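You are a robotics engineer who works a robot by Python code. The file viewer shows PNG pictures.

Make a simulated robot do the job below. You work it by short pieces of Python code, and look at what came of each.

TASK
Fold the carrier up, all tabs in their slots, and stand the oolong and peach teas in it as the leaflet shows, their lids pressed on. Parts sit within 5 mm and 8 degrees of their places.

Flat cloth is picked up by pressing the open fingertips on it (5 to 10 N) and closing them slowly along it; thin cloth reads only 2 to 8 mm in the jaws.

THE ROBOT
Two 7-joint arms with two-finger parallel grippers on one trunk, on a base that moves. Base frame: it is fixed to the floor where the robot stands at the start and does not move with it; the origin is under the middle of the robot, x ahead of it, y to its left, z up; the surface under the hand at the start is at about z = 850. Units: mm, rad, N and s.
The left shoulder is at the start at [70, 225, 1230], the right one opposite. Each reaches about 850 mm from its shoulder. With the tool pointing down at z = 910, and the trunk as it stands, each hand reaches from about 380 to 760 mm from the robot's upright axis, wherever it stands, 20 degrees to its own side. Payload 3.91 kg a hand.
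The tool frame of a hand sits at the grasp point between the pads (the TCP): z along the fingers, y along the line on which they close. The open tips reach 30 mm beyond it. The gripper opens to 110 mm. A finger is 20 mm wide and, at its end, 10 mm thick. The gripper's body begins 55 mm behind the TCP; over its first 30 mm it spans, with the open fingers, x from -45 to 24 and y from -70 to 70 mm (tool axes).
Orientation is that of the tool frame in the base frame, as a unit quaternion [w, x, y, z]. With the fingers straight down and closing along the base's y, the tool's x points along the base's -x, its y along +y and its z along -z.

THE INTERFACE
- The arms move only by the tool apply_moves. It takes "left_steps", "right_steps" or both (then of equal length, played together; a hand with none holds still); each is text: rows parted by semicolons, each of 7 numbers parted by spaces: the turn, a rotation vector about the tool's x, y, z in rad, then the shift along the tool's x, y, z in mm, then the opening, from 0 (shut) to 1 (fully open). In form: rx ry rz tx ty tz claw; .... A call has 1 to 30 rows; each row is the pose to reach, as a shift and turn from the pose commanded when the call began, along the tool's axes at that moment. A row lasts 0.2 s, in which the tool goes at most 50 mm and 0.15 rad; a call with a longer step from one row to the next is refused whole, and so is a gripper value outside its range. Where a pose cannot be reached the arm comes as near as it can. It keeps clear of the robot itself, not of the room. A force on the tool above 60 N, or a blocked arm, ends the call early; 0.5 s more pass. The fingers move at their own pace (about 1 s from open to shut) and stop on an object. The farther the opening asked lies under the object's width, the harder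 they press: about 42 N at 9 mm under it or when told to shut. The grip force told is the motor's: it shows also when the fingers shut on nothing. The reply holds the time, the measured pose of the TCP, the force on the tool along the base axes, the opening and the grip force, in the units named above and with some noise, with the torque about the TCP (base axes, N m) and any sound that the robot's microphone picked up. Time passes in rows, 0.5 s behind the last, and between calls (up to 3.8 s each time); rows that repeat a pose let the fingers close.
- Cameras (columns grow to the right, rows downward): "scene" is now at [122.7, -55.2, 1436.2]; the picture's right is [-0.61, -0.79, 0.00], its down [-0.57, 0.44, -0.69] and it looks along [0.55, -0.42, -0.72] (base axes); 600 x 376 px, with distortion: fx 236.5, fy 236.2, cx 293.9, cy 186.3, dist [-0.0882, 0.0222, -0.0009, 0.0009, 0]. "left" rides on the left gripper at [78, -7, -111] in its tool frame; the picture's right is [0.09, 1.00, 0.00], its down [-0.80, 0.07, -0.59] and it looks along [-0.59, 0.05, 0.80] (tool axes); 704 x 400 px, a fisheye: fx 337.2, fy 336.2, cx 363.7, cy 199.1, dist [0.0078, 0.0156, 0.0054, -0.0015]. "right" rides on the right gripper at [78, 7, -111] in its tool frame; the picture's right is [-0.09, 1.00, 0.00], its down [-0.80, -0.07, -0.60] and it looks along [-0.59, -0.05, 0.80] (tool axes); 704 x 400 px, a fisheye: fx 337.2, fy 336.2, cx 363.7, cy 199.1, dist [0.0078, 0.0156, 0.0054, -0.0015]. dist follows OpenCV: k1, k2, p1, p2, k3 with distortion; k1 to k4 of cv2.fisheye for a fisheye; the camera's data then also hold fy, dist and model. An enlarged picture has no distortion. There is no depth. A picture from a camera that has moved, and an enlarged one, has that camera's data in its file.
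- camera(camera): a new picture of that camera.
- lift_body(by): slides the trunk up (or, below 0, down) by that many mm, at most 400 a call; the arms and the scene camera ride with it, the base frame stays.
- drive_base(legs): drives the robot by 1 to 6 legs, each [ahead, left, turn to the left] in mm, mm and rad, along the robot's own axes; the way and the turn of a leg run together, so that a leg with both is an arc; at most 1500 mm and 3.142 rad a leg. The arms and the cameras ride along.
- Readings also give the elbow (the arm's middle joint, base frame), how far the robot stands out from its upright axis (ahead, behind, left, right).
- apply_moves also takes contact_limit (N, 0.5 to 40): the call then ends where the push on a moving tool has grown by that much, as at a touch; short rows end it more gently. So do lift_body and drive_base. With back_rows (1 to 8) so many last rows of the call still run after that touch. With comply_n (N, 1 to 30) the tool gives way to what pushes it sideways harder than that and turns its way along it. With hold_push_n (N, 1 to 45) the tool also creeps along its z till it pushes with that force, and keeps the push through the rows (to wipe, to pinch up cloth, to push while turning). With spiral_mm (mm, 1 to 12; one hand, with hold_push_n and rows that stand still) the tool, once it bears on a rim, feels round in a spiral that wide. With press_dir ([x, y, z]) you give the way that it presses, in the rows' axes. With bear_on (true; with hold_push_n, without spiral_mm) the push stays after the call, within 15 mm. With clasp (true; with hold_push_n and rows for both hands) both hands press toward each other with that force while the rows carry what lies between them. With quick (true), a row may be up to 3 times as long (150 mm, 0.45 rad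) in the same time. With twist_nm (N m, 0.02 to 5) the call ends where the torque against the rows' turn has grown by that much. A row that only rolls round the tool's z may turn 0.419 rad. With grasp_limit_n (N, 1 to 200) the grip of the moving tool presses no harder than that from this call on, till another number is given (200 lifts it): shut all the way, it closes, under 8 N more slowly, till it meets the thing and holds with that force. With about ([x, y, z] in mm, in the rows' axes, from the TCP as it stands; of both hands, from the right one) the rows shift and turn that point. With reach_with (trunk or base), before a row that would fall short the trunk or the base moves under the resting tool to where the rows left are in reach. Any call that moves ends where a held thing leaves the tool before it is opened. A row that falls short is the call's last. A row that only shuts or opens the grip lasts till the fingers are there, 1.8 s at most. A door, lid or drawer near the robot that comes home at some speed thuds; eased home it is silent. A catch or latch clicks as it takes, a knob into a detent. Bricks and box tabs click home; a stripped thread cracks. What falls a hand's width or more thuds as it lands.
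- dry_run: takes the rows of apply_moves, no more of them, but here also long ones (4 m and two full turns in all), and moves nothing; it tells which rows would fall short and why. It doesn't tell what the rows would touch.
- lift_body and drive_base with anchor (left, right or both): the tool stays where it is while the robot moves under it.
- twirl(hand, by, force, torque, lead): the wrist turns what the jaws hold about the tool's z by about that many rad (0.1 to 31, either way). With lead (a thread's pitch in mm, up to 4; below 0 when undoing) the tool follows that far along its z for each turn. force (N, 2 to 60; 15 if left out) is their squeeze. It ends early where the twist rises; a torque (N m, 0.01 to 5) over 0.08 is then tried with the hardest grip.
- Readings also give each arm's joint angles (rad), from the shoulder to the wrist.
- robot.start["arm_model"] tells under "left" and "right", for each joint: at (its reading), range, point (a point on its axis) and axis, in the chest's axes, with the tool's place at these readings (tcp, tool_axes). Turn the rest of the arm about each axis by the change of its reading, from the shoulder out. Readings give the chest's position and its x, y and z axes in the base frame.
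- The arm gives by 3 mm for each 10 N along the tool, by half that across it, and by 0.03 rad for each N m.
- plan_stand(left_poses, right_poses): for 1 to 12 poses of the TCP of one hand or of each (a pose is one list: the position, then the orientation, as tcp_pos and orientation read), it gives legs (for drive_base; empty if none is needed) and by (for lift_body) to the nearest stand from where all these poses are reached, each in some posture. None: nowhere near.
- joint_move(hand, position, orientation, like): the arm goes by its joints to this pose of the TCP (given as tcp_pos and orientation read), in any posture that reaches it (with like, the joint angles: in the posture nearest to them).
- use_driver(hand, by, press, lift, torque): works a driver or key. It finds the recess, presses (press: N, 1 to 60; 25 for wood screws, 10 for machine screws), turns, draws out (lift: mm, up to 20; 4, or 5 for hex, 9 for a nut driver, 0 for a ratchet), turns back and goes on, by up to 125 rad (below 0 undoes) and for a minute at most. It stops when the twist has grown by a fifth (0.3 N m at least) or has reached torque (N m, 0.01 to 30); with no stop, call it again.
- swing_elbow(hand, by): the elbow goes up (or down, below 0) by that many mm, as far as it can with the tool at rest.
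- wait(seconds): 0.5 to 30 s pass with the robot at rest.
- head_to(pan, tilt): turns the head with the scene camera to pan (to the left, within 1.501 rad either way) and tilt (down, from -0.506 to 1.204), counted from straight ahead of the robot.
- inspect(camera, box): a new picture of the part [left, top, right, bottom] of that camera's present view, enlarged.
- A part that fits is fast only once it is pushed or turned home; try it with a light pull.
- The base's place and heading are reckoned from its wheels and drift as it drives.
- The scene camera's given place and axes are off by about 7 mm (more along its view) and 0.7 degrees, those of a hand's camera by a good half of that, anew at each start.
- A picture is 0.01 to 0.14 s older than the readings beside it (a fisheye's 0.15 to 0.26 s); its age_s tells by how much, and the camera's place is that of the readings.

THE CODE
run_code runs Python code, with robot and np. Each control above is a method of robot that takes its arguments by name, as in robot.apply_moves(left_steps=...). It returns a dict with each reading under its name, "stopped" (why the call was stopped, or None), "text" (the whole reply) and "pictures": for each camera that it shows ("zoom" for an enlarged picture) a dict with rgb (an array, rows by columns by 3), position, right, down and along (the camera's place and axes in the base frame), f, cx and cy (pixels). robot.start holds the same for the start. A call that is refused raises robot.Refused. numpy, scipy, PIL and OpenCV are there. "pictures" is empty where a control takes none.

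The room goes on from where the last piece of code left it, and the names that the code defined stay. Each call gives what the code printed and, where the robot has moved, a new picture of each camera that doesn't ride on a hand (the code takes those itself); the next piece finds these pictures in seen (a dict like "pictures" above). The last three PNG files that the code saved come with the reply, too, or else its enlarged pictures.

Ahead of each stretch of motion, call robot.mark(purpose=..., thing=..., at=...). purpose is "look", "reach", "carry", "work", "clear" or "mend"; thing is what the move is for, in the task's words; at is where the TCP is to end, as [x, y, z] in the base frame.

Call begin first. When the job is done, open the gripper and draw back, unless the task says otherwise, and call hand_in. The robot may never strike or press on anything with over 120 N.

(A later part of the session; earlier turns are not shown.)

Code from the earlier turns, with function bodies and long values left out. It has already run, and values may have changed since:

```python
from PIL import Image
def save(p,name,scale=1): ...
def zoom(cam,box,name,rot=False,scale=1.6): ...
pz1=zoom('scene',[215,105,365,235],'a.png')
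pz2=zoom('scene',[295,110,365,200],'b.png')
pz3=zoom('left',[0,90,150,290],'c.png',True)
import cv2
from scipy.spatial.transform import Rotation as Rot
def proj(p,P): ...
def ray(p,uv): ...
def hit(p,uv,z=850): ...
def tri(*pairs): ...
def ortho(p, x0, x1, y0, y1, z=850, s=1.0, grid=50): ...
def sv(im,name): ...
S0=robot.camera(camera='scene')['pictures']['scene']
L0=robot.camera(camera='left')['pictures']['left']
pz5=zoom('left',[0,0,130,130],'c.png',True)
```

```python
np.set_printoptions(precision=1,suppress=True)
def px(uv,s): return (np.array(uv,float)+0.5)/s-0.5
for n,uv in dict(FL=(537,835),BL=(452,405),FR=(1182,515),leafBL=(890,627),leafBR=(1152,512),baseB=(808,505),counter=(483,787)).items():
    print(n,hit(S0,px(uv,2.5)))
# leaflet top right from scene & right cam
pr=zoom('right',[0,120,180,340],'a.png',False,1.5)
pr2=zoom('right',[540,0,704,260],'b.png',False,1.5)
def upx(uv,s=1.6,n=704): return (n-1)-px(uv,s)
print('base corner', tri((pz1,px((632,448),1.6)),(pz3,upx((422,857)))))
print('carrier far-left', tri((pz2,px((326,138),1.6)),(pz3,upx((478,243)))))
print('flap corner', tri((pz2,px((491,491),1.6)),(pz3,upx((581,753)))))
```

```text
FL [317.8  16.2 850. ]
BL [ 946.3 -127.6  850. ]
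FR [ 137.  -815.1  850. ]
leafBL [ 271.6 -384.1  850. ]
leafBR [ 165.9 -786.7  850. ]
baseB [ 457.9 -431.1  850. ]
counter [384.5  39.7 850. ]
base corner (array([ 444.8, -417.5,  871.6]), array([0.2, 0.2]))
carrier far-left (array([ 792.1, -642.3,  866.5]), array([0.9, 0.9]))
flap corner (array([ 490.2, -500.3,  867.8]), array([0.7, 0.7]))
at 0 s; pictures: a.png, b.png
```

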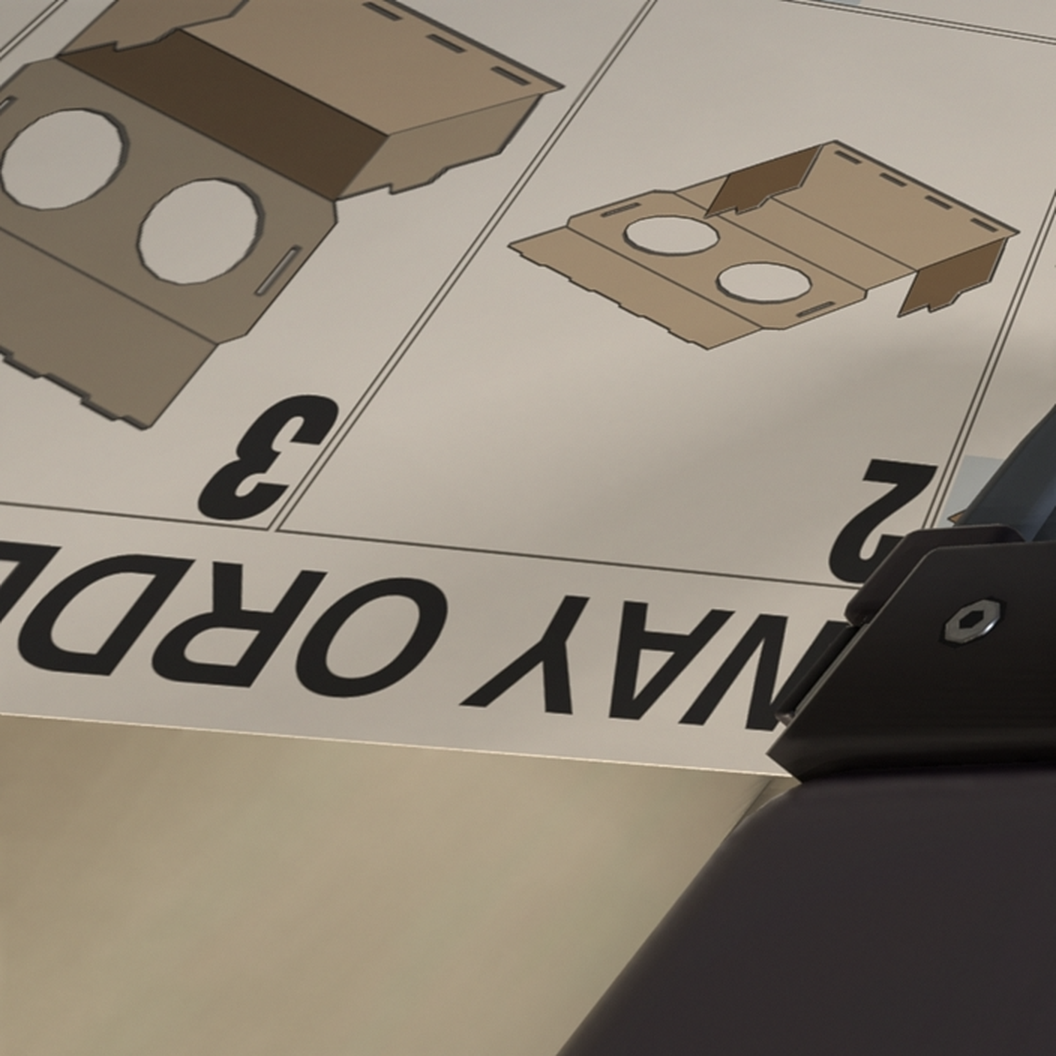

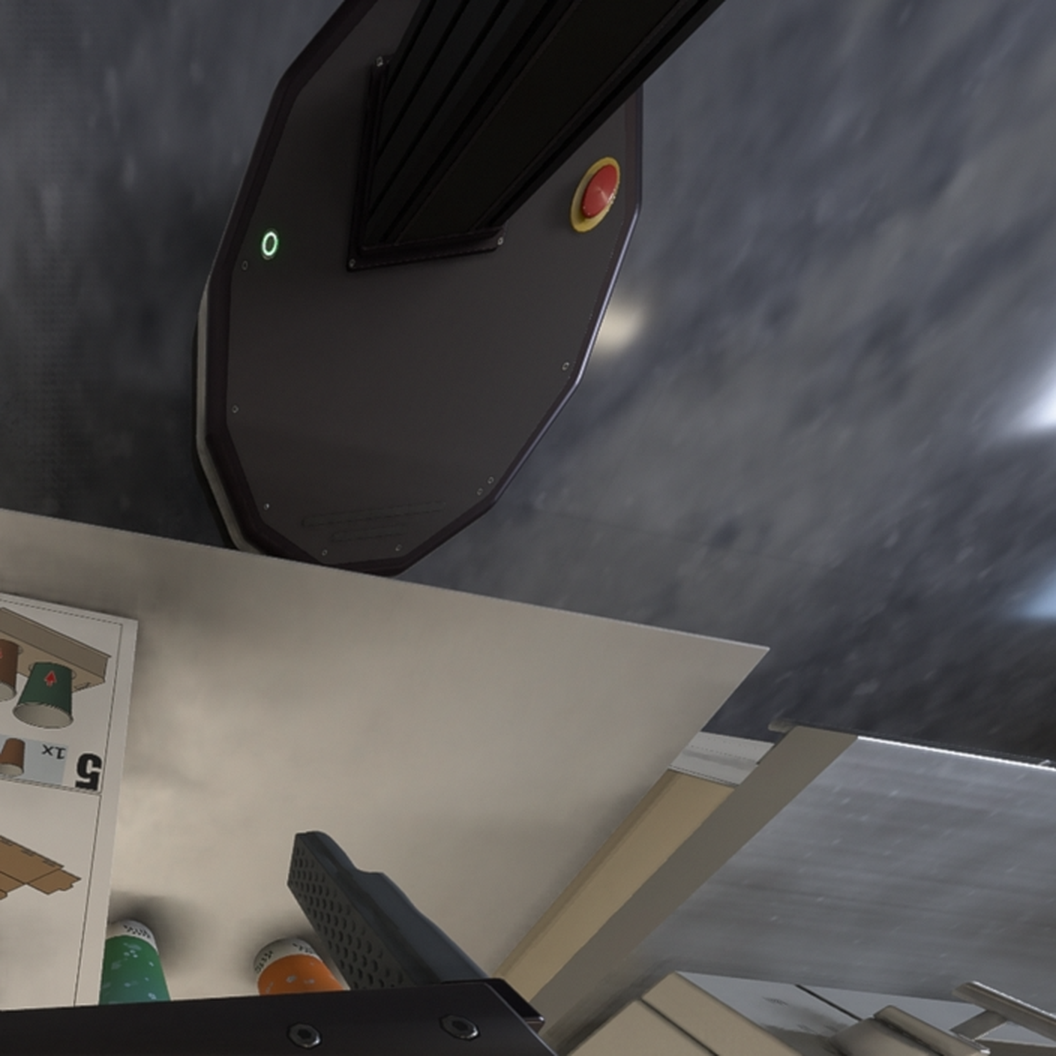

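```python
import time
a=ray(pr,px((0,714),1.5)); b=ray(pr,px((790,777),1.5)); n=np.cross(a,b)
w=ray(S0,px((1155,280),2.5)); o=S0['position']; t=n@(pr['position']-o)/(n@w); TR=o+t*w; print('leaflet top right',TR)
TH=np.radians(-12.8); EU=np.array([np.cos(TH),np.sin(TH),0]); EW=np.array([np.sin(TH),-np.cos(TH),0]); EZ=np.array([0,0,1.]); O=np.array([318,16,0.])
def T(u,w,z): return O+u*EU+w*EW+z*EZ
def iT(P): d=np.asarray(P)-O; return np.array([d@EU,d@EW,d[...,2]]).T
print(iT(TR))
# counter corner from 3 cams
print('counter corner',tri((S0,px((483,787),2.5)),(L0,px((628,75),1.5))))
print('table FL',tri((S0,px((537,835),2.5)),(L0,px((608,6),1.5)),(pr2,px((769,648),1.5))))
print('leaf BL',tri((S0,px((890,627),2.5)),(pz5,upx((677,470))),(pr2,px((138,620),1.5))))
pc=zoom('scene',[0,60,220,376],'a.png',scale=2)
pc2=zoom('right',[600,150,704,330],'b.png',True,1.3)
```

```text
leaflet top right [ 303.8 -787.3 1125.6]
[ 164.2  786.5 1125.6]
counter corner (array([349.1,  24. , 928.4]), array([3., 3.]))
table FL (array([312.6,  13.4, 863.6]), array([1.3, 1.1, 0.9]))
leaf BL (array([ 265.7, -380.8,  864.6]), array([5. , 2.6, 4.1]))
at 0 s; pictures: a.png, b.png
```

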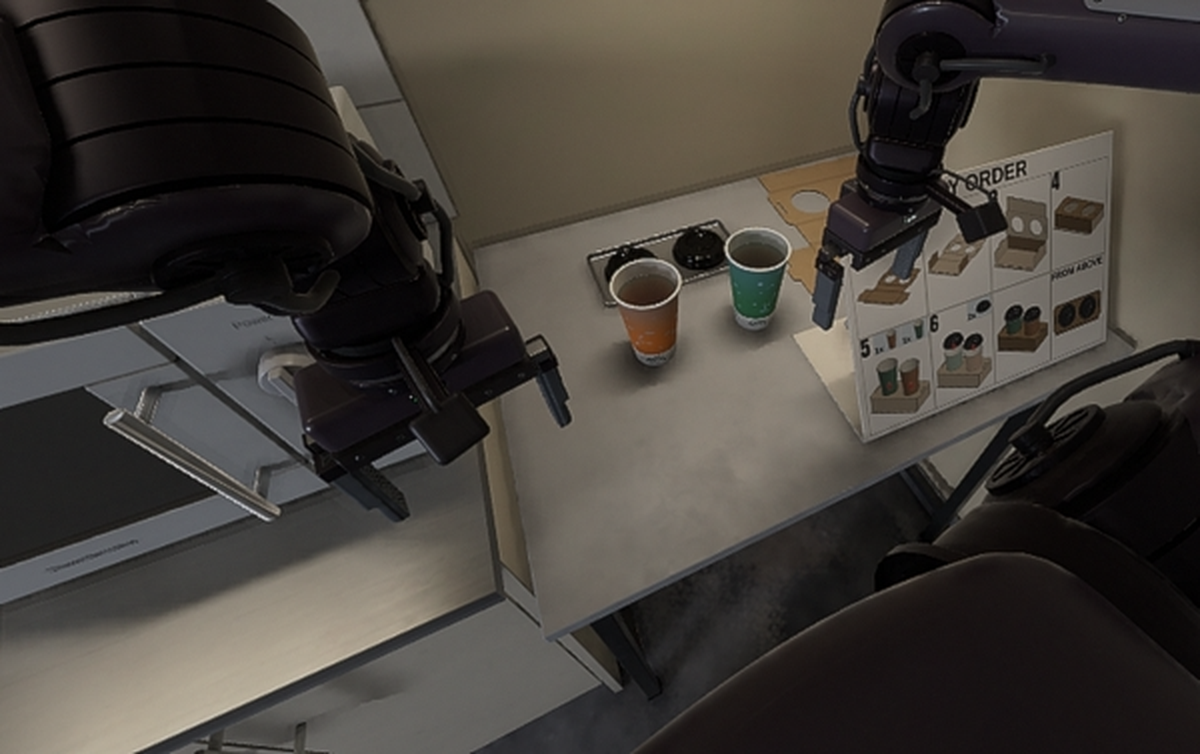

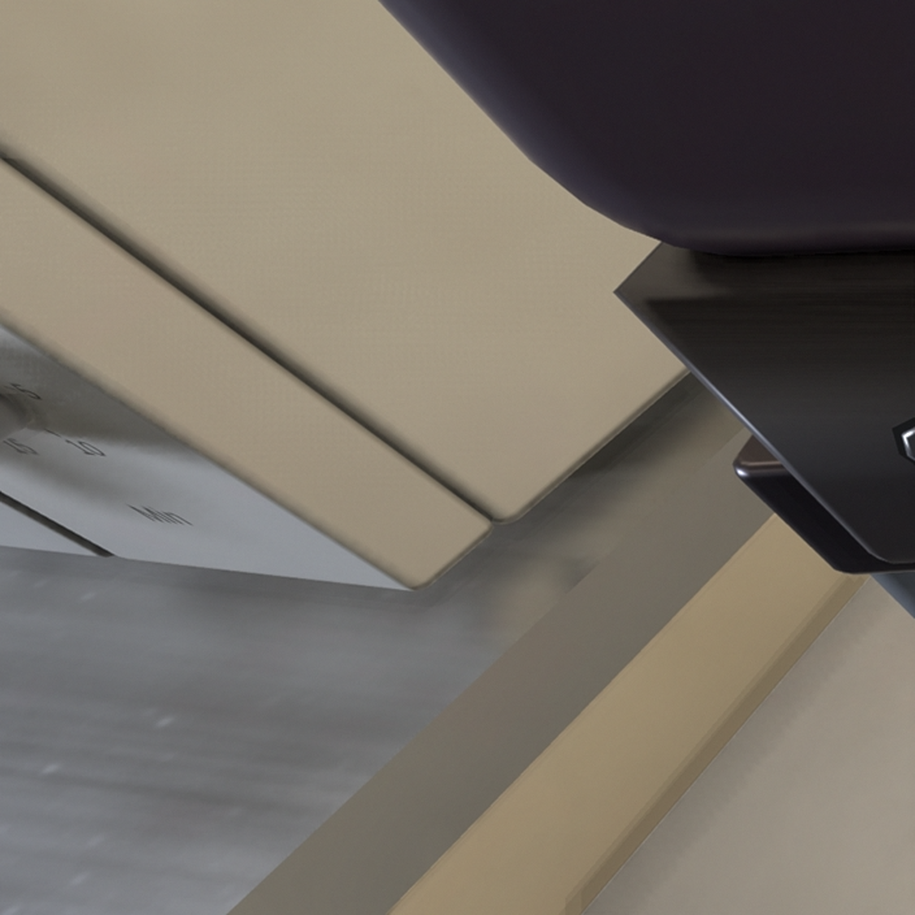

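```python
AM=robot.start['arm_model']
ST={'r':robot.start}
def upd(r):
    if 'left_tcp_pos' in r: ST['r']=r
    return r
def q2R(q): return Rot.from_quat([q[1],q[2],q[3],q[0]]).as_matrix()
def R2q(R): x,y,z,w=Rot.from_matrix(R).as_quat(); return [float(w),float(x),float(y),float(z)]
def pose(h,r=None):
    r=r or ST['r']; return np.array(r[h+'_tcp_pos'],float),q2R(r[h+'_orientation'])
def chest(r=None):
    r=r or ST['r']; return np.array(r['chest position'],float),np.array(r['chest axes'],float).T
def fk(h,q,ch):
    m=AM[h]; R=np.eye(3); t=np.zeros(3); pts=[]; axs=[]
    for i in range(7):
        a=np.array(m['axis'][i]); a=a/np.linalg.norm(a); p=np.array(m['point'][i])
        pts.append(R@p+t); axs.append(R@a)
        Ri=Rot.from_rotvec(a*(q[i]-m['at'][i])).as_matrix()
        t=R@(p-Ri@p)+t; R=R@Ri
    P=R@np.array(m['tcp'])+t; Rt=R@np.array(m['tool_axes']).T
    c,C=ch
    return C@P+c,C@Rt,np.array(pts)@C.T+c,np.array(axs)@C.T
def ik(h,P,R,q0,ch,it=80):
    q=np.array(q0,float); lim=np.array(AM[h]['range'])
    for k in range(it):
        p,Rt,pts,axs=fk(h,q,ch)
        e=np.r_[(P-p)/300,Rot.from_matrix(R@Rt.T).as_rotvec()]
        if np.linalg.norm(e)<2e-4: break
        J=np.vstack([np.cross(axs,p-pts).T/300,axs.T])
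        mid=lim.mean(1); hr=(lim[:,1]-lim[:,0])/2; s=np.abs(q-mid)/hr
        W=np.ones(7)
        for _ in range(3):
            Jw=J*W; dq=W*(Jw.T@np.linalg.solve(Jw@Jw.T+1e-3*np.eye(6),e))
            blk=((q>=lim[:,1]-0.011)&(dq>0))|((q<=lim[:,0]+0.011)&(dq<0))
            if not blk.any(): break
            W[blk]=0
        dq*=min(1,0.2/np.abs(dq).max()); q=np.clip(q+dq,lim[:,0]+0.01,lim[:,1]-0.01)
    p,Rt,pts,axs=fk(h,q,ch)
    return q,np.linalg.norm(P-p),np.linalg.norm(Rot.from_matrix(R@Rt.T).as_rotvec()),pts
def Rz(a): return Rot.from_rotvec([0,0,a]).as_matrix()
def Rax(ax,deg): return Rot.from_rotvec(np.asarray(ax,float)/np.linalg.norm(ax)*np.radians(deg)).as_matrix()
def frame(z,x):
    z=np.asarray(z,float)/np.linalg.norm(z); x=np.asarray(x,float); x=x-z*(x@z); x/=np.linalg.norm(x); return np.stack([x,np.cross(z,x),z],1)
def standch(u,w,z=1230,dh=0):
    C=Rz(TH+np.radians(dh)); return T(u,w,z)+C@np.array([8,0,0]),C
DOWN=frame(-EZ,-EU)
for h in ('left','right'):
    print(fk(h,ST['r'][h+'_joint angles'],chest())[0],pose(h)[0], iT(pose(h)[0]))
print('robot',iT(np.array([-5,-1.9,0])))
print('holes',iT(hit(pz3,upx((1020,482)),860)),iT(hit(pz2,px((486,210),1.6),860)))
np.set_printoptions(precision=2,suppress=True)
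for (u,w,z,dh) in [(-170,330,1230,0),(-170,300,1280,0),(-200,300,1230,10),(-150,280,1280,15)]:
    ch=standch(u,w,z,dh)
    for zz in (890,1060):
        q,e,a,pts=ik('right',T(495,640,zz),DOWN,ST['r']['right_joint angles'],ch)
        print((u,w,z,dh),zz,q,round(e,1),round(a,3),'elbow',iT(pts[3]).round(),'wr',iT(pts[4]).round())
```

```text
[ 371.1  -21.9 1111.9] [ 375.5  -24.4 1110.5] [  65.    26.7 1110.5]
[ 332.7 -399.4 1083. ] [ 336.4 -401.4 1080.6] [ 110.4  403.  1080.6]
robot [-311.   89.    0.]
holes [500.3 713.9 860. ] [503.4 596.4 860. ]
(-170, 330, 1230, 0) 890 [-1.14  2.56  0.53  1.32 -0.71  0.47  2.38] 66.4 0.148 elbow [ 144.  710. 1323.] wr [ 379.  645. 1174.]
(-170, 330, 1230, 0) 1060 [-1.14  2.56  1.06  1.03 -1.46  0.42  1.97] 47.8 0.079 elbow [ 144.  704. 1331.] wr [ 418.  623. 1332.]
(-170, 300, 1280, 0) 890 [-1.14  2.56  0.38  1.34 -0.54  0.46  2.43] 86.2 0.16 elbow [ 143.  682. 1371.] wr [ 363.  643. 1193.]
(-170, 300, 1280, 0) 1060 [-1.14  2.56  0.79  1.08 -1.15  0.54  2.07] 34.9 0.102 elbow [ 144.  677. 1376.] wr [ 417.  618. 1316.]
(-200, 300, 1230, 10) 890 [-1.14  2.56  0.2   1.14 -0.5   0.69  2.49] 37.0 0.078 elbow [ 174.  625. 1319.] wr [ 407.  618. 1155.]
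(-200, 300, 1230, 10) 1060 [-1.14  2.56  0.76  0.72 -1.46  0.64  1.78] 21.7 0.027 elbow [ 175.  617. 1326.] wr [ 460.  593. 1319.]
(-150, 280, 1280, 15) 890 [-1.14  2.53 -0.11  1.25 -0.18  0.67  2.69] 23.2 0.001 elbow [ 247.  584. 1366.] wr [ 439.  621. 1157.]
(-150, 280, 1280, 15) 1060 [-0.88  2.34  0.32  1.19 -1.06  0.69  2.1 ] 0.0 0.0 elbow [ 204.  634. 1403.] wr [ 471.  599. 1308.]
at 0 s; pictures: none, as the robot has not moved
```

```python
rng=np.random.default_rng(0)
def margin(h,q):
    lim=np.array(AM[h]['range']); return np.minimum(q-lim[:,0],lim[:,1]-q)
def iks(h,P,R,ch,n=40):
    lim=np.array(AM[h]['range']); out=[]
    for i in range(n):
        q,e,a,pts=ik(h,P,R,rng.uniform(lim[:,0],lim[:,1]),ch,60)
        if e<1 and a<0.005: out.append((margin(h,q).min(),q,pts))
    out.sort(key=lambda t:-t[0]); return out
def show(out,k=5):
    for m,q,pts in out[::max(1,len(out)//k)][:k+1]: print('   m%.2f'%m,q,'elb',iT(pts[3]).round(),'wr',iT(pts[4]).round())
for (u,w,z,dh) in [(-170,330,1230,0),(-170,280,1250,0),(-150,280,1280,15)]:
    ch=standch(u,w,z,dh)
    for zz in (890,1060):
        o=iks('right',T(502,655,zz),DOWN,ch); print((u,w,z,dh),zz,len(o)); show(o)
def rows_for(h,poses,claws,r=None):
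    P0,R0=CMD[h]
    out=[]
    for (P,R),c in zip(poses,claws):
        rv=Rot.from_matrix(R0.T@R).as_rotvec(); t=R0.T@(P-P0)
        out.append('%.5f %.5f %.5f %.2f %.2f %.2f %.4f'%(*rv,*t,c))
    return '; '.join(out)
CMD={h:pose(h) for h in ('left','right')}
r=robot.dry_run(right_steps=rows_for('right',[(T(110,330,1200),DOWN),(T(330,450,1200),DOWN),(T(350,450,1000),DOWN)],[1,1,1])); print(r['text']); print(r.keys())
print(robot.plan_stand(right_poses=[list(T(502,655,890))+R2q(DOWN),list(T(502,655,1060))+R2q(DOWN)])['text'])
```

```text
code9:37: RuntimeWarning: divide by zero encountered in scalar divide
  dq*=min(1,0.2/np.abs(dq).max()); q=np.clip(q+dq,lim[:,0]+0.01,lim[:,1]-0.01)
(-170, 330, 1230, 0) 890 7
   m0.43 [ 1.07  0.24  0.1   0.46 -0.93 -1.54  0.67] elb [ 169.  627. 1109.] wr [ 443.  702. 1083.]
   m0.33 [ 0.9   0.12  0.06  0.77  0.28 -1.68 -0.41] elb [ 150.  590. 1062.] wr [ 434.  626. 1072.]
   m0.32 [ 0.89  0.14  0.13  0.79 -0.1  -1.68 -0.08] elb [ 147.  596. 1059.] wr [ 428.  649. 1071.]
   m0.01 [ 1.52  0.17 -2.56  0.31 -1.05  0.9   2.  ] elb [ 201.  592. 1199.] wr [ 477.  602. 1127.]
   m0.01 [ 1.52  0.17 -2.56  0.31 -1.05  0.9   2.  ] elb [ 201.  592. 1199.] wr [ 477.  602. 1127.]
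   m0.01 [ 1.52  0.17 -2.56  0.31 -1.05  0.9   2.  ] elb [ 201.  592. 1199.] wr [ 477.  602. 1127.]
(-170, 330, 1230, 0) 1060 0
(-170, 280, 1250, 0) 890 11
   m0.46 [ 1.02  0.15  0.12  0.5   0.56 -1.52 -0.75] elb [ 168.  551. 1115.] wr [ 447.  604. 1083.]
   m0.44 [ 0.96  0.24  0.16  0.59 -0.34 -1.57  0.05] elb [ 154.  577. 1101.] wr [ 427.  659. 1080.]
   m0.43 [ 0.95  0.18  0.13  0.62  0.21 -1.58 -0.43] elb [ 156.  560. 1096.] wr [ 434.  624. 1079.]
   m0.36 [ 1.06  0.3   0.09  0.4  -0.69 -1.47  0.37] elb [ 164.  594. 1130.] wr [ 433.  682. 1088.]
   m0.03 [ 1.27  0.33 -0.14  0.06 -0.81 -1.25  0.51] elb [ 182.  597. 1186.] wr [ 440.  690. 1104.]
   m0.02 [ 1.27  0.33 -0.15  0.05 -0.81 -1.24  0.51] elb [ 183.  597. 1187.] wr [ 440.  690. 1104.]
(-170, 280, 1250, 0) 1060 4
   m0.05 [ 1.08  0.22  0.13  0.86 -0.03 -1.96 -0.22] elb [ 172.  571. 1132.] wr [ 434.  640. 1221.]
   m0.05 [ 1.08  0.22  0.12  0.86  0.   -1.96 -0.25] elb [ 172.  571. 1132.] wr [ 435.  638. 1221.]
   m0.05 [ 1.09  0.24  0.03  0.85  0.23 -1.96 -0.44] elb [ 172.  574. 1134.] wr [ 439.  626. 1221.]
   m0.04 [ 1.09  0.24  0.01  0.84  0.27 -1.96 -0.47] elb [ 173.  574. 1135.] wr [ 440.  624. 1221.]
(-150, 280, 1280, 15) 890 17
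   m0.34 [ 0.65  0.44  0.62  0.85 -1.03 -1.67  0.55] elb [ 184.  563. 1079.] wr [ 438.  694. 1073.]
   m0.30 [ 0.55  0.34  0.56  1.06 -0.28 -1.71 -0.1 ] elb [ 164.  541. 1052.] wr [ 428.  647. 1070.]
   m0.30 [ 1.59  0.31  2.27  0.86  1.01  0.45 -2.61] elb [ 279.  506. 1274.] wr [ 474.  672. 1148.]
   m0.15 [ 1.29  0.9  -1.55  0.67 -1.31  0.05  1.61] elb [ 225.  640. 1226.] wr [ 502.  652. 1155.]
   m0.07 [ 1.16  0.88 -1.18  0.6  -1.39 -0.2   1.49] elb [ 222.  637. 1206.] wr [ 501.  670. 1154.]
   m0.02 [ 1.05  0.84 -0.82  0.55 -1.44 -0.46  1.38] elb [ 218.  633. 1188.] wr [ 496.  688. 1147.]
(-150, 280, 1280, 15) 1060 14
   m0.32 [ 1.99  0.24  2.15  1.08  1.15  0.67 -2.65] elb [ 260.  490. 1388.] wr [ 461.  677. 1309.]
   m0.21 [-0.94  2.33  0.37  1.09 -1.12  0.69  2.01] elb [ 209.  635. 1392.] wr [ 482.  612. 1308.]
   m0.15 [-1.    2.28  0.53  1.04 -1.24  0.6   1.92] elb [ 211.  643. 1377.] wr [ 487.  615. 1312.]
   m0.11 [ 2.07  0.9  -2.46  1.   -1.34  0.52  1.85] elb [ 212.  648. 1363.] wr [ 492.  620. 1315.]
   m0.04 [-0.81  2.53 -0.11  1.25 -0.53  0.89  2.44] elb [ 209.  594. 1435.] wr [ 457.  617. 1297.]
   m0.01 [ 1.96  0.94 -2.21  0.93 -1.46  0.37  1.77] elb [ 213.  655. 1343.] wr [ 497.  628. 1320.]
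right hand would fall short: row 2 (row 2: joint 2, 5 at its end (1 is at the shoulder); short by 37.0 mm and 0.0 rad; another posture of the arm reaches the last pose; with reach_with the robot looks for a place from which the rows are in reach)
dict_keys(['stopped', 'text', 'right hand would fall short', 'pictures'])
legs: [[150.0, -300.0, 0.0]]
by: 0.0
at 0 s; pictures: scene
```

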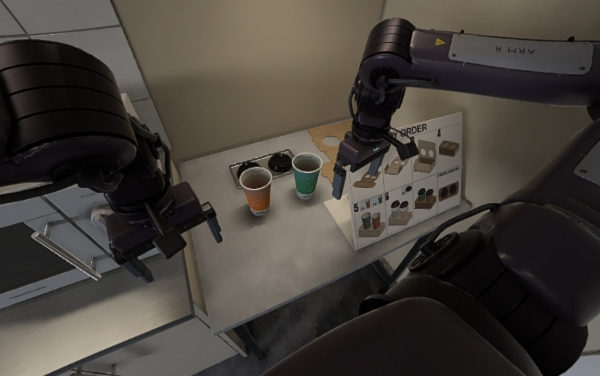

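```python
def ik2(h,P,R,q0,ch,it=150,gain=0.03):
    q=np.array(q0,float); lim=np.array(AM[h]['range'])
    for k in range(it):
        p,Rt,pts,axs=fk(h,q,ch)
        e=np.r_[(P-p)/300,Rot.from_matrix(R@Rt.T).as_rotvec()]
        J=np.vstack([np.cross(axs,p-pts).T/300,axs.T])
        g=np.exp(-(q-lim[:,0])/0.15)-np.exp(-(lim[:,1]-q)/0.15)
        Jp=J.T@np.linalg.inv(J@J.T+1e-4*np.eye(6))
        ns=(np.eye(7)-np.linalg.pinv(J)@J)@g*(0.15 if k<it-10 else 0)
        dq=Jp@e+ns; dq*=min(1,0.15/max(np.abs(dq).max(),1e-9)); q=np.clip(q+dq,lim[:,0],lim[:,1])
        if np.abs(dq).max()<3e-4: break
    p,Rt,pts,axs=fk(h,q,ch)
    return q,np.linalg.norm(P-p),np.linalg.norm(Rot.from_matrix(R@Rt.T).as_rotvec()),pts
res=[]
for u in (-170,-140):
  for w in (280,330,380):
    for z in (1200,1240,1280):
      for dh in (15,25,35):
        ch=standch(u,w,z,dh); ms=[];el=[]
        for zz in (885,1060):
            q,e,a,pts=ik2('right',T(502,655,zz),DOWN,[-0.9,2.3,0.3,1.2,-1,0.7,2.1],ch,60)
            ms.append(margin('right',q).min()-e/20-a*5); el.append(iT(pts[3]).round())
        res.append((min(ms),u,w,z,dh,np.round(ms,2),el))
res.sort(key=lambda t:-t[0])
for x in res[:22]: print(x[1:])
# leaflet plane: features seen in two cameras
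A=zoom('scene',[345,175,400,245],'a.png'); B=zoom('right',[260,20,380,140],'b.png',True,1.3)
```

```text
(-140, 280, 1280, 35, array([0.49, 0.43]), [array([ 255.,  637., 1306.]), array([ 219.,  627., 1417.])])
(-140, 330, 1280, 35, array([0.43, 0.42]), [array([ 264.,  677., 1316.]), array([ 221.,  671., 1422.])])
(-170, 280, 1240, 35, array([0.41, 0.41]), [array([ 242.,  615., 1289.]), array([ 209.,  598., 1390.])])
(-140, 280, 1240, 35, array([0.5, 0.4]), [array([ 244.,  644., 1286.]), array([ 212.,  616., 1400.])])
(-170, 330, 1240, 35, array([0.41, 0.39]), [array([ 246.,  659., 1297.]), array([ 208.,  643., 1397.])])
(-140, 330, 1240, 35, array([0.48, 0.38]), [array([ 249.,  689., 1289.]), array([ 213.,  661., 1405.])])
(-140, 380, 1240, 35, array([0.5 , 0.37]), [array([ 261.,  725., 1295.]), array([ 219.,  703., 1408.])])
(-170, 380, 1240, 35, array([0.35, 0.37]), [array([ 255.,  694., 1305.]), array([ 212.,  685., 1401.])])
(-170, 280, 1200, 35, array([0.49, 0.33]), [array([ 231.,  622., 1267.]), array([ 205.,  584., 1370.])])
(-140, 380, 1280, 35, array([0.33, 0.41]), [array([ 279.,  707., 1329.]), array([ 229.,  712., 1425.])])
(-140, 280, 1200, 35, array([0.47, 0.31]), [array([ 236.,  643., 1275.]), array([ 206.,  602., 1380.])])
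(-170, 330, 1200, 35, array([0.48, 0.31]), [array([ 235.,  666., 1274.]), array([ 202.,  630., 1377.])])
(-140, 330, 1200, 35, array([0.46, 0.3 ]), [array([ 241.,  687., 1278.]), array([ 205.,  649., 1385.])])
(-170, 380, 1200, 35, array([0.49, 0.29]), [array([ 243.,  704., 1280.]), array([ 204.,  674., 1381.])])
(-140, 380, 1200, 35, array([0.45, 0.29]), [array([ 252.,  727., 1280.]), array([ 209.,  692., 1388.])])
(-140, 280, 1200, 25, array([0.35, 0.27]), [array([ 237.,  642., 1286.]), array([ 203.,  616., 1374.])])
(-140, 330, 1200, 25, array([0.34, 0.26]), [array([ 244.,  681., 1292.]), array([ 203.,  661., 1378.])])
(-140, 380, 1200, 25, array([0.29, 0.24]), [array([ 254.,  715., 1298.]), array([ 209.,  703., 1379.])])
(-170, 330, 1200, 25, array([0.21, 0.22]), [array([ 235.,  652., 1291.]), array([ 199.,  640., 1367.])])
(-140, 280, 1240, 25, array([0.21, 0.35]), [array([ 252.,  629., 1314.]), array([ 209.,  629., 1395.])])
(-170, 280, 1200, 25, array([0.2 , 0.24]), [array([ 231.,  611., 1285.]), array([ 201.,  595., 1361.])])
(-140, 330, 1240, 25, array([0.2 , 0.33]), [array([ 259.,  667., 1321.]), array([ 211.,  673., 1399.])])
at 0 s; pictures: a.png, b.png
```

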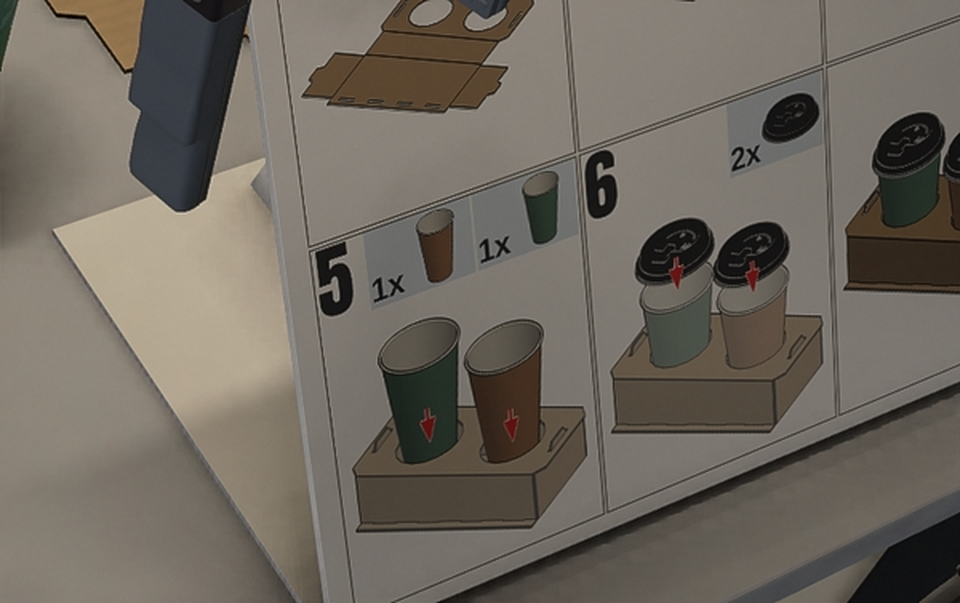

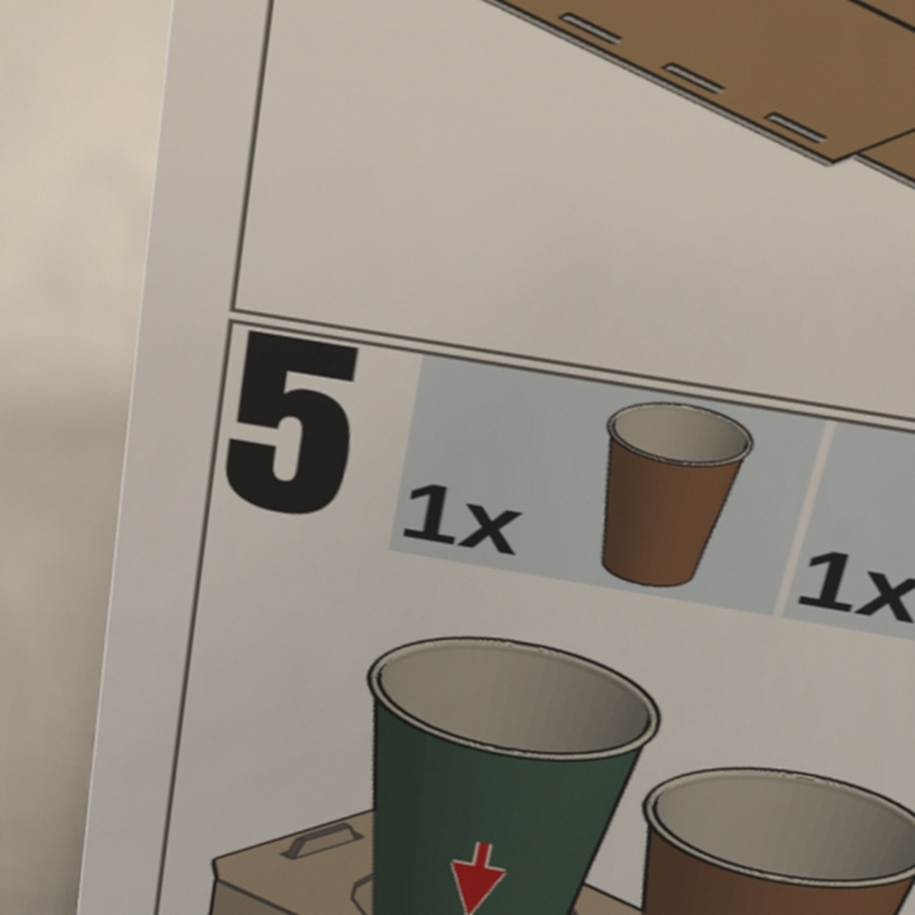

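```python
for a,b in [((310,250),(231,320)),((445,112),(833,162))]:
    X,e=tri((A,px(a,1.6)),(B,upx(b,1.3))); print(iT(X),e)
print(iT(np.array([265.7,-380.8,864.6])))
# microwave corner
print('mw bottom',iT(tri((pc2,upx((413,589),1.3)),(L0,px((583,312),1.5)))[0]))
print('mw top ray hit',[iT(hit(pc,px((343,86),2),z)) for z in (1150,1200,1230)])
# cups
for nm,uv in (('or rim',(324,341)),('gr rim',(558,271))):
    print(nm,[iT(hit(pz1,px(uv,1.6),z)).round() for z in (980,995)])
print('green rim tri',iT(tri((pz1,px((558,271),1.6)),(pz3,upx((640,472))))[0]))
```

```text
[108.85 411.92 969.81] [2. 2.]
[126.91 470.63 987.5 ] [1.9 1.9]
[ 36.91 398.53 864.6 ]
mw bottom [195.16 -43.25 936.72]
mw top ray hit [array([ 633.35,  -64.3 , 1150.  ]), array([ 492.19,  -33.38, 1200.  ]), array([ 407.49,  -14.82, 1230.  ])]
or rim [array([297., 212., 980.]), array([281., 209., 995.])]
gr rim [array([296., 371., 980.]), array([280., 363., 995.])]
green rim tri [ 273.57  359.13 1001.62]
at 0 s; pictures: none, as the robot has not moved
```

```python
from scipy.spatial.transform import Slerp
from scipy.ndimage import gaussian_filter1d
CL={'left':1.0,'right':1.0}
def dense(keys,v=40,w=0.12,smooth=0.0):
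    # keys: list of (P,R,claw); returns fine samples and their "row time"
    Ps=[];Rs=[];Cs=[];ts=[0]
    for (P0,R0,c0),(P1,R1,c1) in zip(keys[:-1],keys[1:]):
        rv=Rot.from_matrix(R0.T@R1).as_rotvec()
        ts.append(ts[-1]+max(np.linalg.norm(P1-P0)/v,np.linalg.norm(rv)/w,abs(c1-c0)/0.25,1e-3))
    ts=np.array(ts); tt=np.linspace(0,ts[-1],400)
    P=np.stack([np.interp(tt,ts,[k[0][i] for k in keys]) for i in range(3)],1)
    if smooth>0:
        s=smooth/(tt[1]-tt[0]); m=min(399,int(4*s)+1)
        ext=np.vstack([2*P[0]-P[m:0:-1],P,2*P[-1]-P[-2:-m-2:-1]]); P=gaussian_filter1d(ext,s,axis=0,mode='nearest')[m:-m]
        P[-1]=keys[-1][0]
    R=Slerp(ts,Rot.from_matrix([k[1] for k in keys]))(tt).as_matrix()
    C=np.interp(tt,ts,[k[2] for k in keys])
    return tt,P,R,C
def ease(n,a=0.2):
    s=np.linspace(0,1,n*20+1); v=np.minimum(1,np.minimum(s+0.02,1.02-s)/a); c=np.r_[0,np.cumsum((v[1:]+v[:-1])/2)]; return (c/c[-1])[20::20]
def plan(left=None,right=None,v=40,w=0.12,smooth=0.6,n=None,hold=0):
    D={}
    for h,k in (('left',left),('right',right)):
        if k is None: continue
        P,R=pose(h); keys=[(P,R,CL[h])]
        for e in k:
            e=tuple(e)+(None,)*(3-len(e))
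            keys.append((np.asarray(e[0],float) if e[0] is not None else keys[-1][0], e[1] if e[1] is not None else keys[-1][1], e[2] if e[2] is not None else keys[-1][2]))
        D[h]=dense(keys,v,w,smooth if len(keys)>2 else 0)
    N=n or max(1,int(np.ceil(max(d[0][-1] for d in D.values())*1.2)))
    f=ease(N) if N>2 else np.arange(1,N+1)/N
    out={}
    for h,(tt,P,R,C) in D.items():
        idx=f*399; i0=np.minimum(idx.astype(int),398); fr=idx-i0
        rows=[(P[i]*(1-a)+P[i+1]*a,R[i]@Rot.from_rotvec(a*Rot.from_matrix(R[i].T@R[i+1]).as_rotvec()).as_matrix(),C[i]*(1-a)+C[i+1]*a) for i,a in zip(i0,fr)]
        out[h]=rows+[rows[-1]]*hold
    return out
def text(h,rows,base=None):
    P0,R0=base or pose(h); o=[]
    for P,R,c in rows:
        o.append('%.5f %.5f %.5f %.2f %.2f %.2f %.4f'%(*Rot.from_matrix(R0.T@R).as_rotvec(),*(R0.T@(P-P0)),min(1,max(0,c))))
    return '; '.join(o)
def status(r,hs=('left','right')):
    print('t',r.get('t'),'stopped:',r.get('stopped'))
    for h in hs:
        P,R=pose(h,r); F=np.array(r[h+'_wrist_force']); M=np.array(r[h+'_ft_torque'])
        print(' ',h,'uwz',iT(P).round(1),'F',np.array([F@EU,F@EW,F[2]]).round(1),'M',np.array([M@EU,M@EW,M[2]]).round(2),'w',r[h+'_gripper_width'],'g',r[h+'_grasp_force'],'q',np.round(r[h+'_joint angles'],2),'elb',iT(np.array(r[h+'_elbow'])).round())
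    known=set(robot.start)|{'text','pictures'}
    for k,v in r.items():
        if k not in known: print('  *',k,':',v)
def dry(pl):
    N=len(next(iter(pl.values()))); st=int(np.ceil(N/30))
    r=robot.dry_run(**{h+'_steps':text(h,rows[::-1][::st][::-1]) for h,rows in pl.items()}); print('dry(%d rows):'%N,r['text']); return r
def go(pl,quiet=False,**kw):
    N=len(next(iter(pl.values()))); k=int(np.ceil(N/30)); cuts=np.linspace(0,N,k+1).astype(int)
    for a,b in zip(cuts[:-1],cuts[1:]):
        r=upd(robot.apply_moves(**{h+'_steps':text(h,rows[a:b]) for h,rows in pl.items()},**kw))
        for h,rows in pl.items(): CL[h]=rows[b-1][2]
        if r['stopped']: break
    if not quiet: status(r,tuple(pl))
    return r
def base_uw():
    x,y,hd=ST['r']['robot x, y, heading']; return iT(np.array([x,y,0]))[:2],np.degrees(hd-TH)
def leg_to(u,w,dh):
    x,y,hd=ST['r']['robot x, y, heading']; d=T(u,w,0)-np.array([x,y,0]); dt=TH+np.radians(dh)-hd
    return Rz(-hd)@d,dt
P,R=pose('right')
pl=plan(right=[(P+[0,0,60],R),(P+[0,0,135],Rz(np.radians(-20))@R)])
dry(pl); print(leg_to(-150,280,35))
```

```text
dry(6 rows): every row is in reach
(array([ 114.25, -222.14,    0.  ]), np.float64(0.38546309394274114))
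at 0 s; pictures: scene
```

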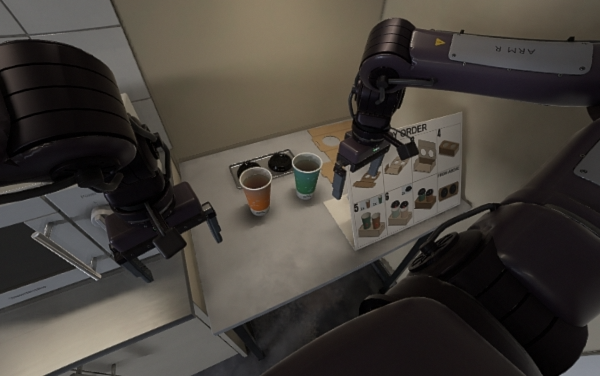

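```python
def arc_leg(u,w,dh):
    d,t=leg_to(u,w,dh)
    if abs(t)<1e-4: return [float(d[0]),float(d[1]),0.0]
    V=np.array([[np.sin(t)/t,-(1-np.cos(t))/t],[(1-np.cos(t))/t,np.sin(t)/t]]); a=np.linalg.solve(V,d[:2]); return [float(a[0]),float(a[1]),float(t)]
def mark(p,thing,at): robot.mark(purpose=p,thing=thing,at=[float(x) for x in at])
mark('reach','carrier',T(502,655,890))
r=go(pl)
r=upd(robot.drive_base(legs=[arc_leg(-150,280,35)])); status(r); print(base_uw(), r['stands out'], r['chest position'])
```

```text
t 2.4 stopped: None
  right uwz [ 109.6  403.8 1217.4] F [-0.4  0.3  0.1] M [-0.02  0.    0.  ] w 109.8 g 0.0 q [ 0.26  2.49  0.    2.01 -1.4   0.93  2.32] elb [-188.  477. 1464.]
  * right joints allow a turn about the tool's z of : [0.698, -5.236]
t 4.8 stopped: None
  left uwz [ 177.5   79.3 1110.3] F [-0.1 -0.6  0.6] M [ 0.01  0.01 -0.03] w 110.0 g 0.0 q [ 2.26  0.19 -1.78  1.88 -1.28  0.62 -3.  ] elb [ -48. -113. 1416.]
  right uwz [ 363.7  410.1 1216.7] F [-0.1  0.5 -0.8] M [ 0.03  0.02 -0.02] w 109.8 g 0.1 q [ 0.26  2.49 -0.    2.01 -1.4   0.94  2.32] elb [ 113.  590. 1465.]
(array([-145.2 ,  275.82]), np.float64(35.25994556912827)) [422.0, 265.0, 320.0, 485.0] [122.6, -221.6, 1229.5]
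at 5 s; pictures: scene
```

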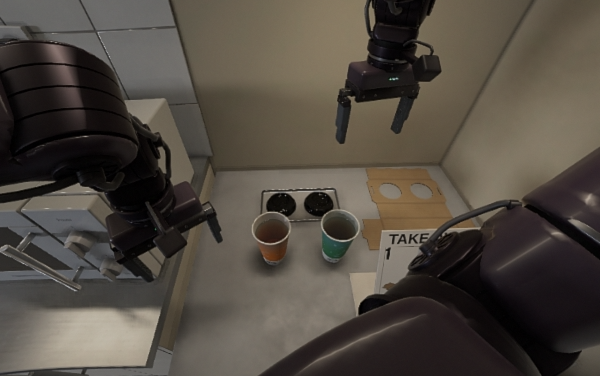

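```python
S1=seen['scene']
c1=zoom('scene',[355,160,465,255],'a.png',scale=2)
c2=zoom('scene',[240,180,370,275],'b.png',scale=2)
def orthoT(p,u0,u1,w0,w1,z=860,s=1.0,grid=50):
    us=np.arange(u1,u0,-1/s); ws=np.arange(w0,w1,1/s)
    U,W=np.meshgrid(us,ws,indexing='ij'); P=O+U[...,None]*EU+W[...,None]*EW+z*EZ
    uv=proj(p,P).astype(np.float32)
    im=cv2.remap(np.asarray(p['rgb']).astype(np.uint8),uv[...,0],uv[...,1],cv2.INTER_CUBIC)
    if grid:
        ov=im.copy()
        for x in np.arange(np.ceil(u0/grid)*grid,u1,grid):
            r=int(round((u1-x)*s)); cv2.line(ov,(0,r),(im.shape[1],r),(0,255,255),1)
            for I in (im,ov): cv2.putText(I,str(int(x)),(2,r-2),0,0.45,(255,255,0),1)
        for y in np.arange(np.ceil(w0/grid)*grid,w1,grid):
            c=int(round((y-w0)*s)); cv2.line(ov,(c,0),(c,im.shape[0]),(0,255,255),1)
            for I in (im,ov): cv2.putText(I,str(int(y)),(c+2,12),0,0.45,(255,255,0),1)
        im=cv2.addWeighted(im,0.7,ov,0.3,0)
    return im
sv(orthoT(c1,260,660,440,870,863,2.5),'c.png')
```

```text
at 5 s; pictures: a.png, b.png, c.png
```

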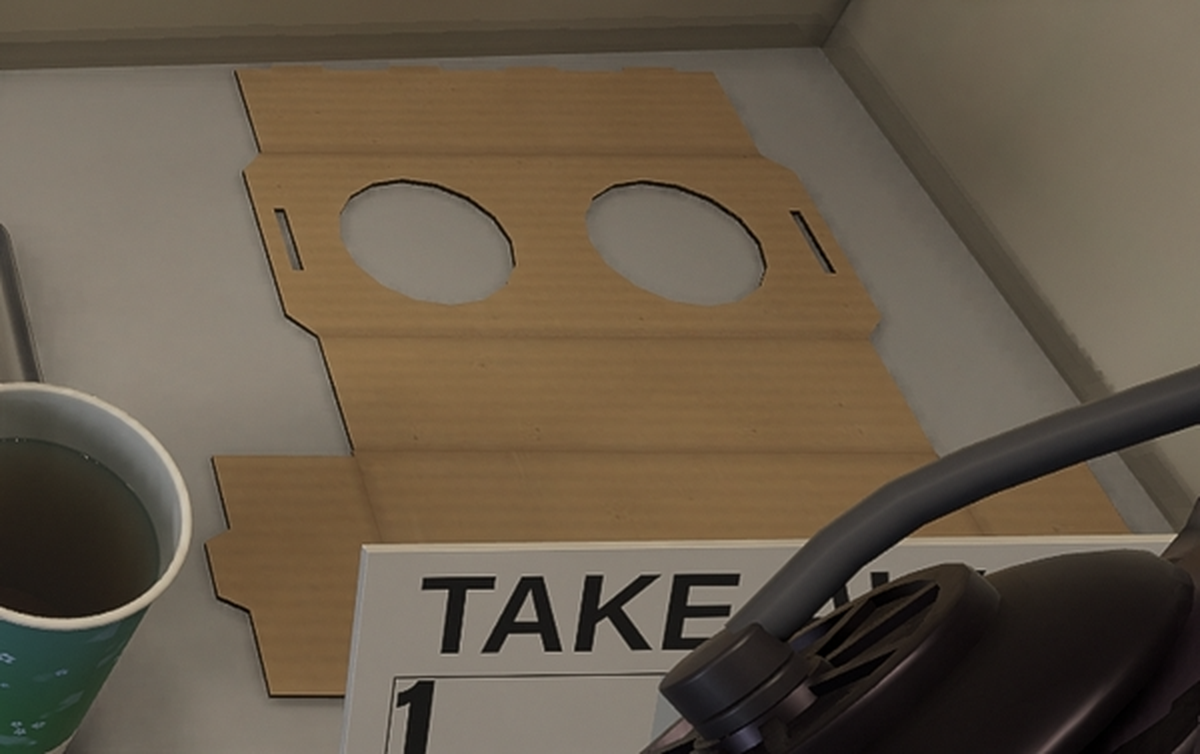

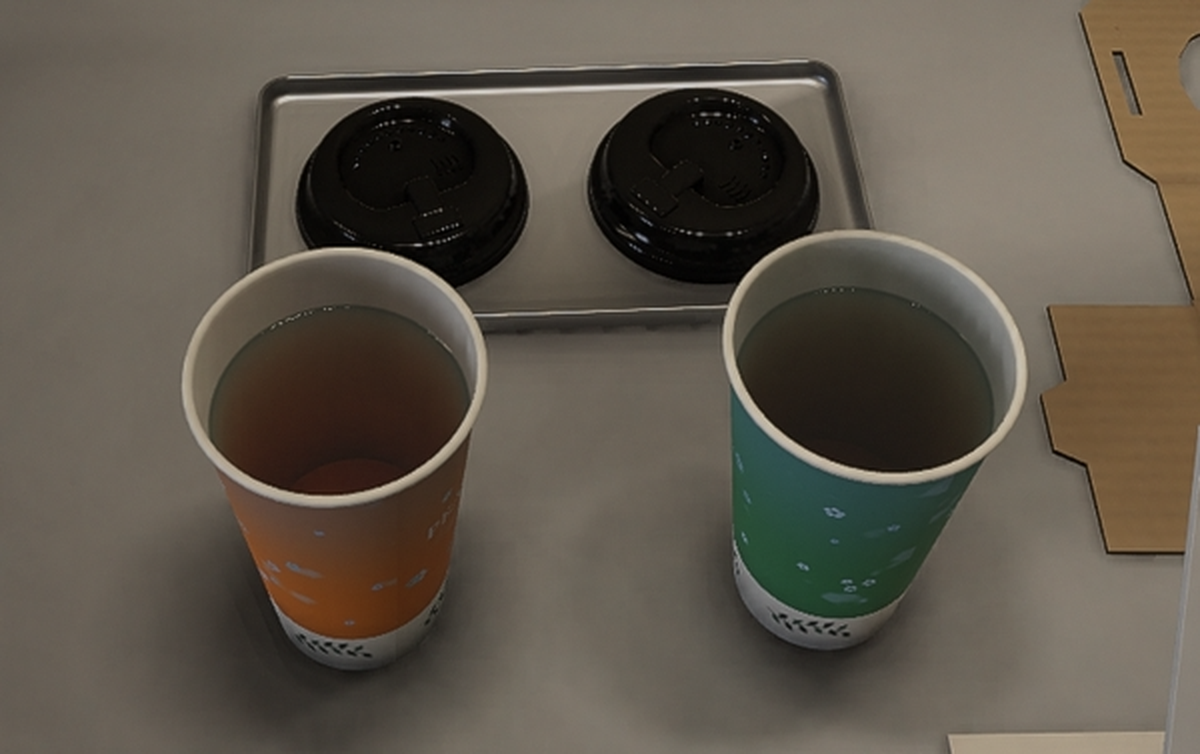

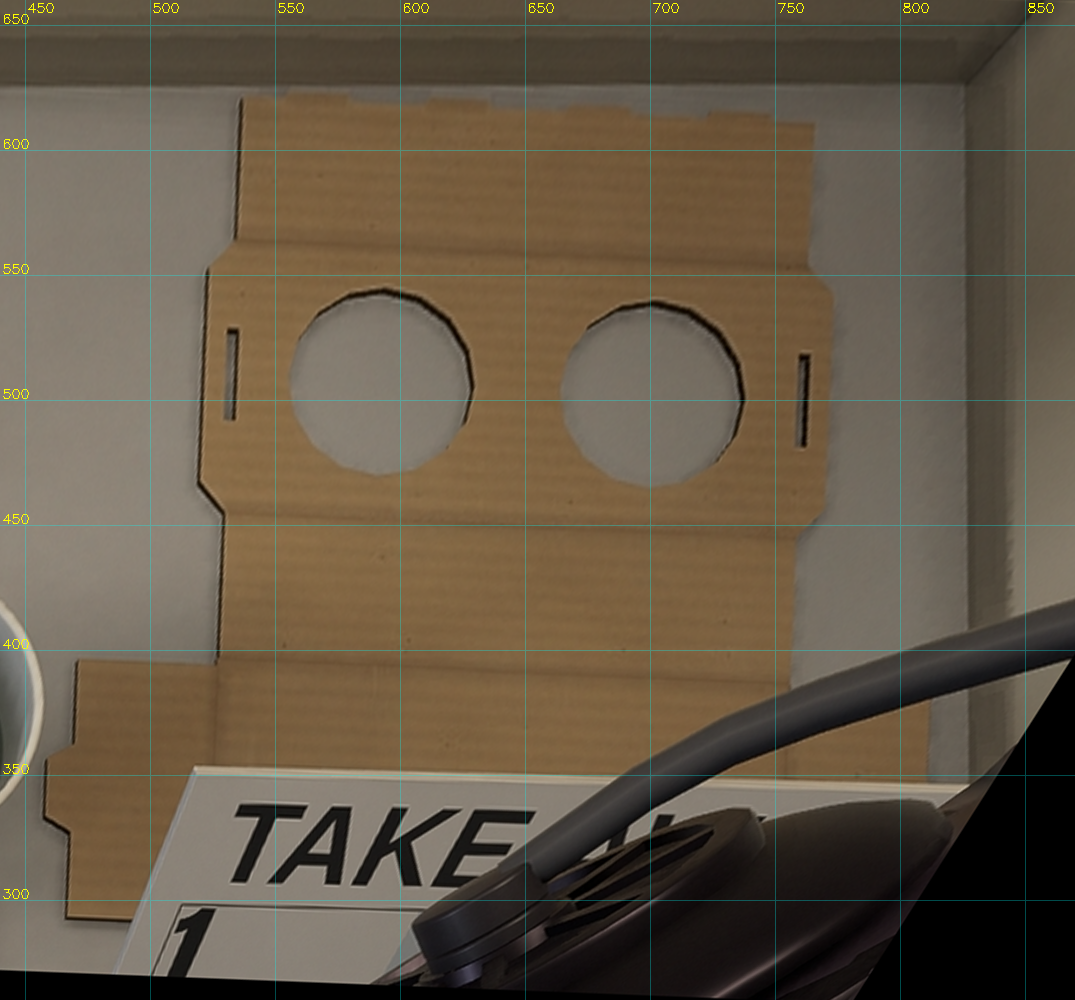

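```python
RG=Rz(np.radians(-2.6))@DOWN
pl=plan(right=[(T(480,600,1130),RG,0.65),(T(503,646,1040),RG),(T(503,646,945),RG)],smooth=1.0)
d=dry(pl)
if 'every row' in d['text']:
    r=go(pl); print(r['chest position'])
    H1=robot.camera(camera='right')['pictures']['right']; save(H1,'a.png',1.5)
    H1z=zoom('right',[200,20,520,260],'b.png',True,1.5)
```

```text
dry(14 rows): every row is in reach
t 7.9 stopped: None
  right uwz [502.5 644.7 945. ] F [-0.1  0.6  0.5] M [-0.   -0.02 -0.01] w 71.1 g 0.1 q [-0.05  1.95 -0.59  1.37 -1.    0.49  2.07] elb [ 225.  635. 1327.]
  * right joints allow a turn about the tool's z of : [1.047, -6.283]
[121.3, -222.9, 1230.3]
at 8 s; pictures: scene, a.png, b.png
```

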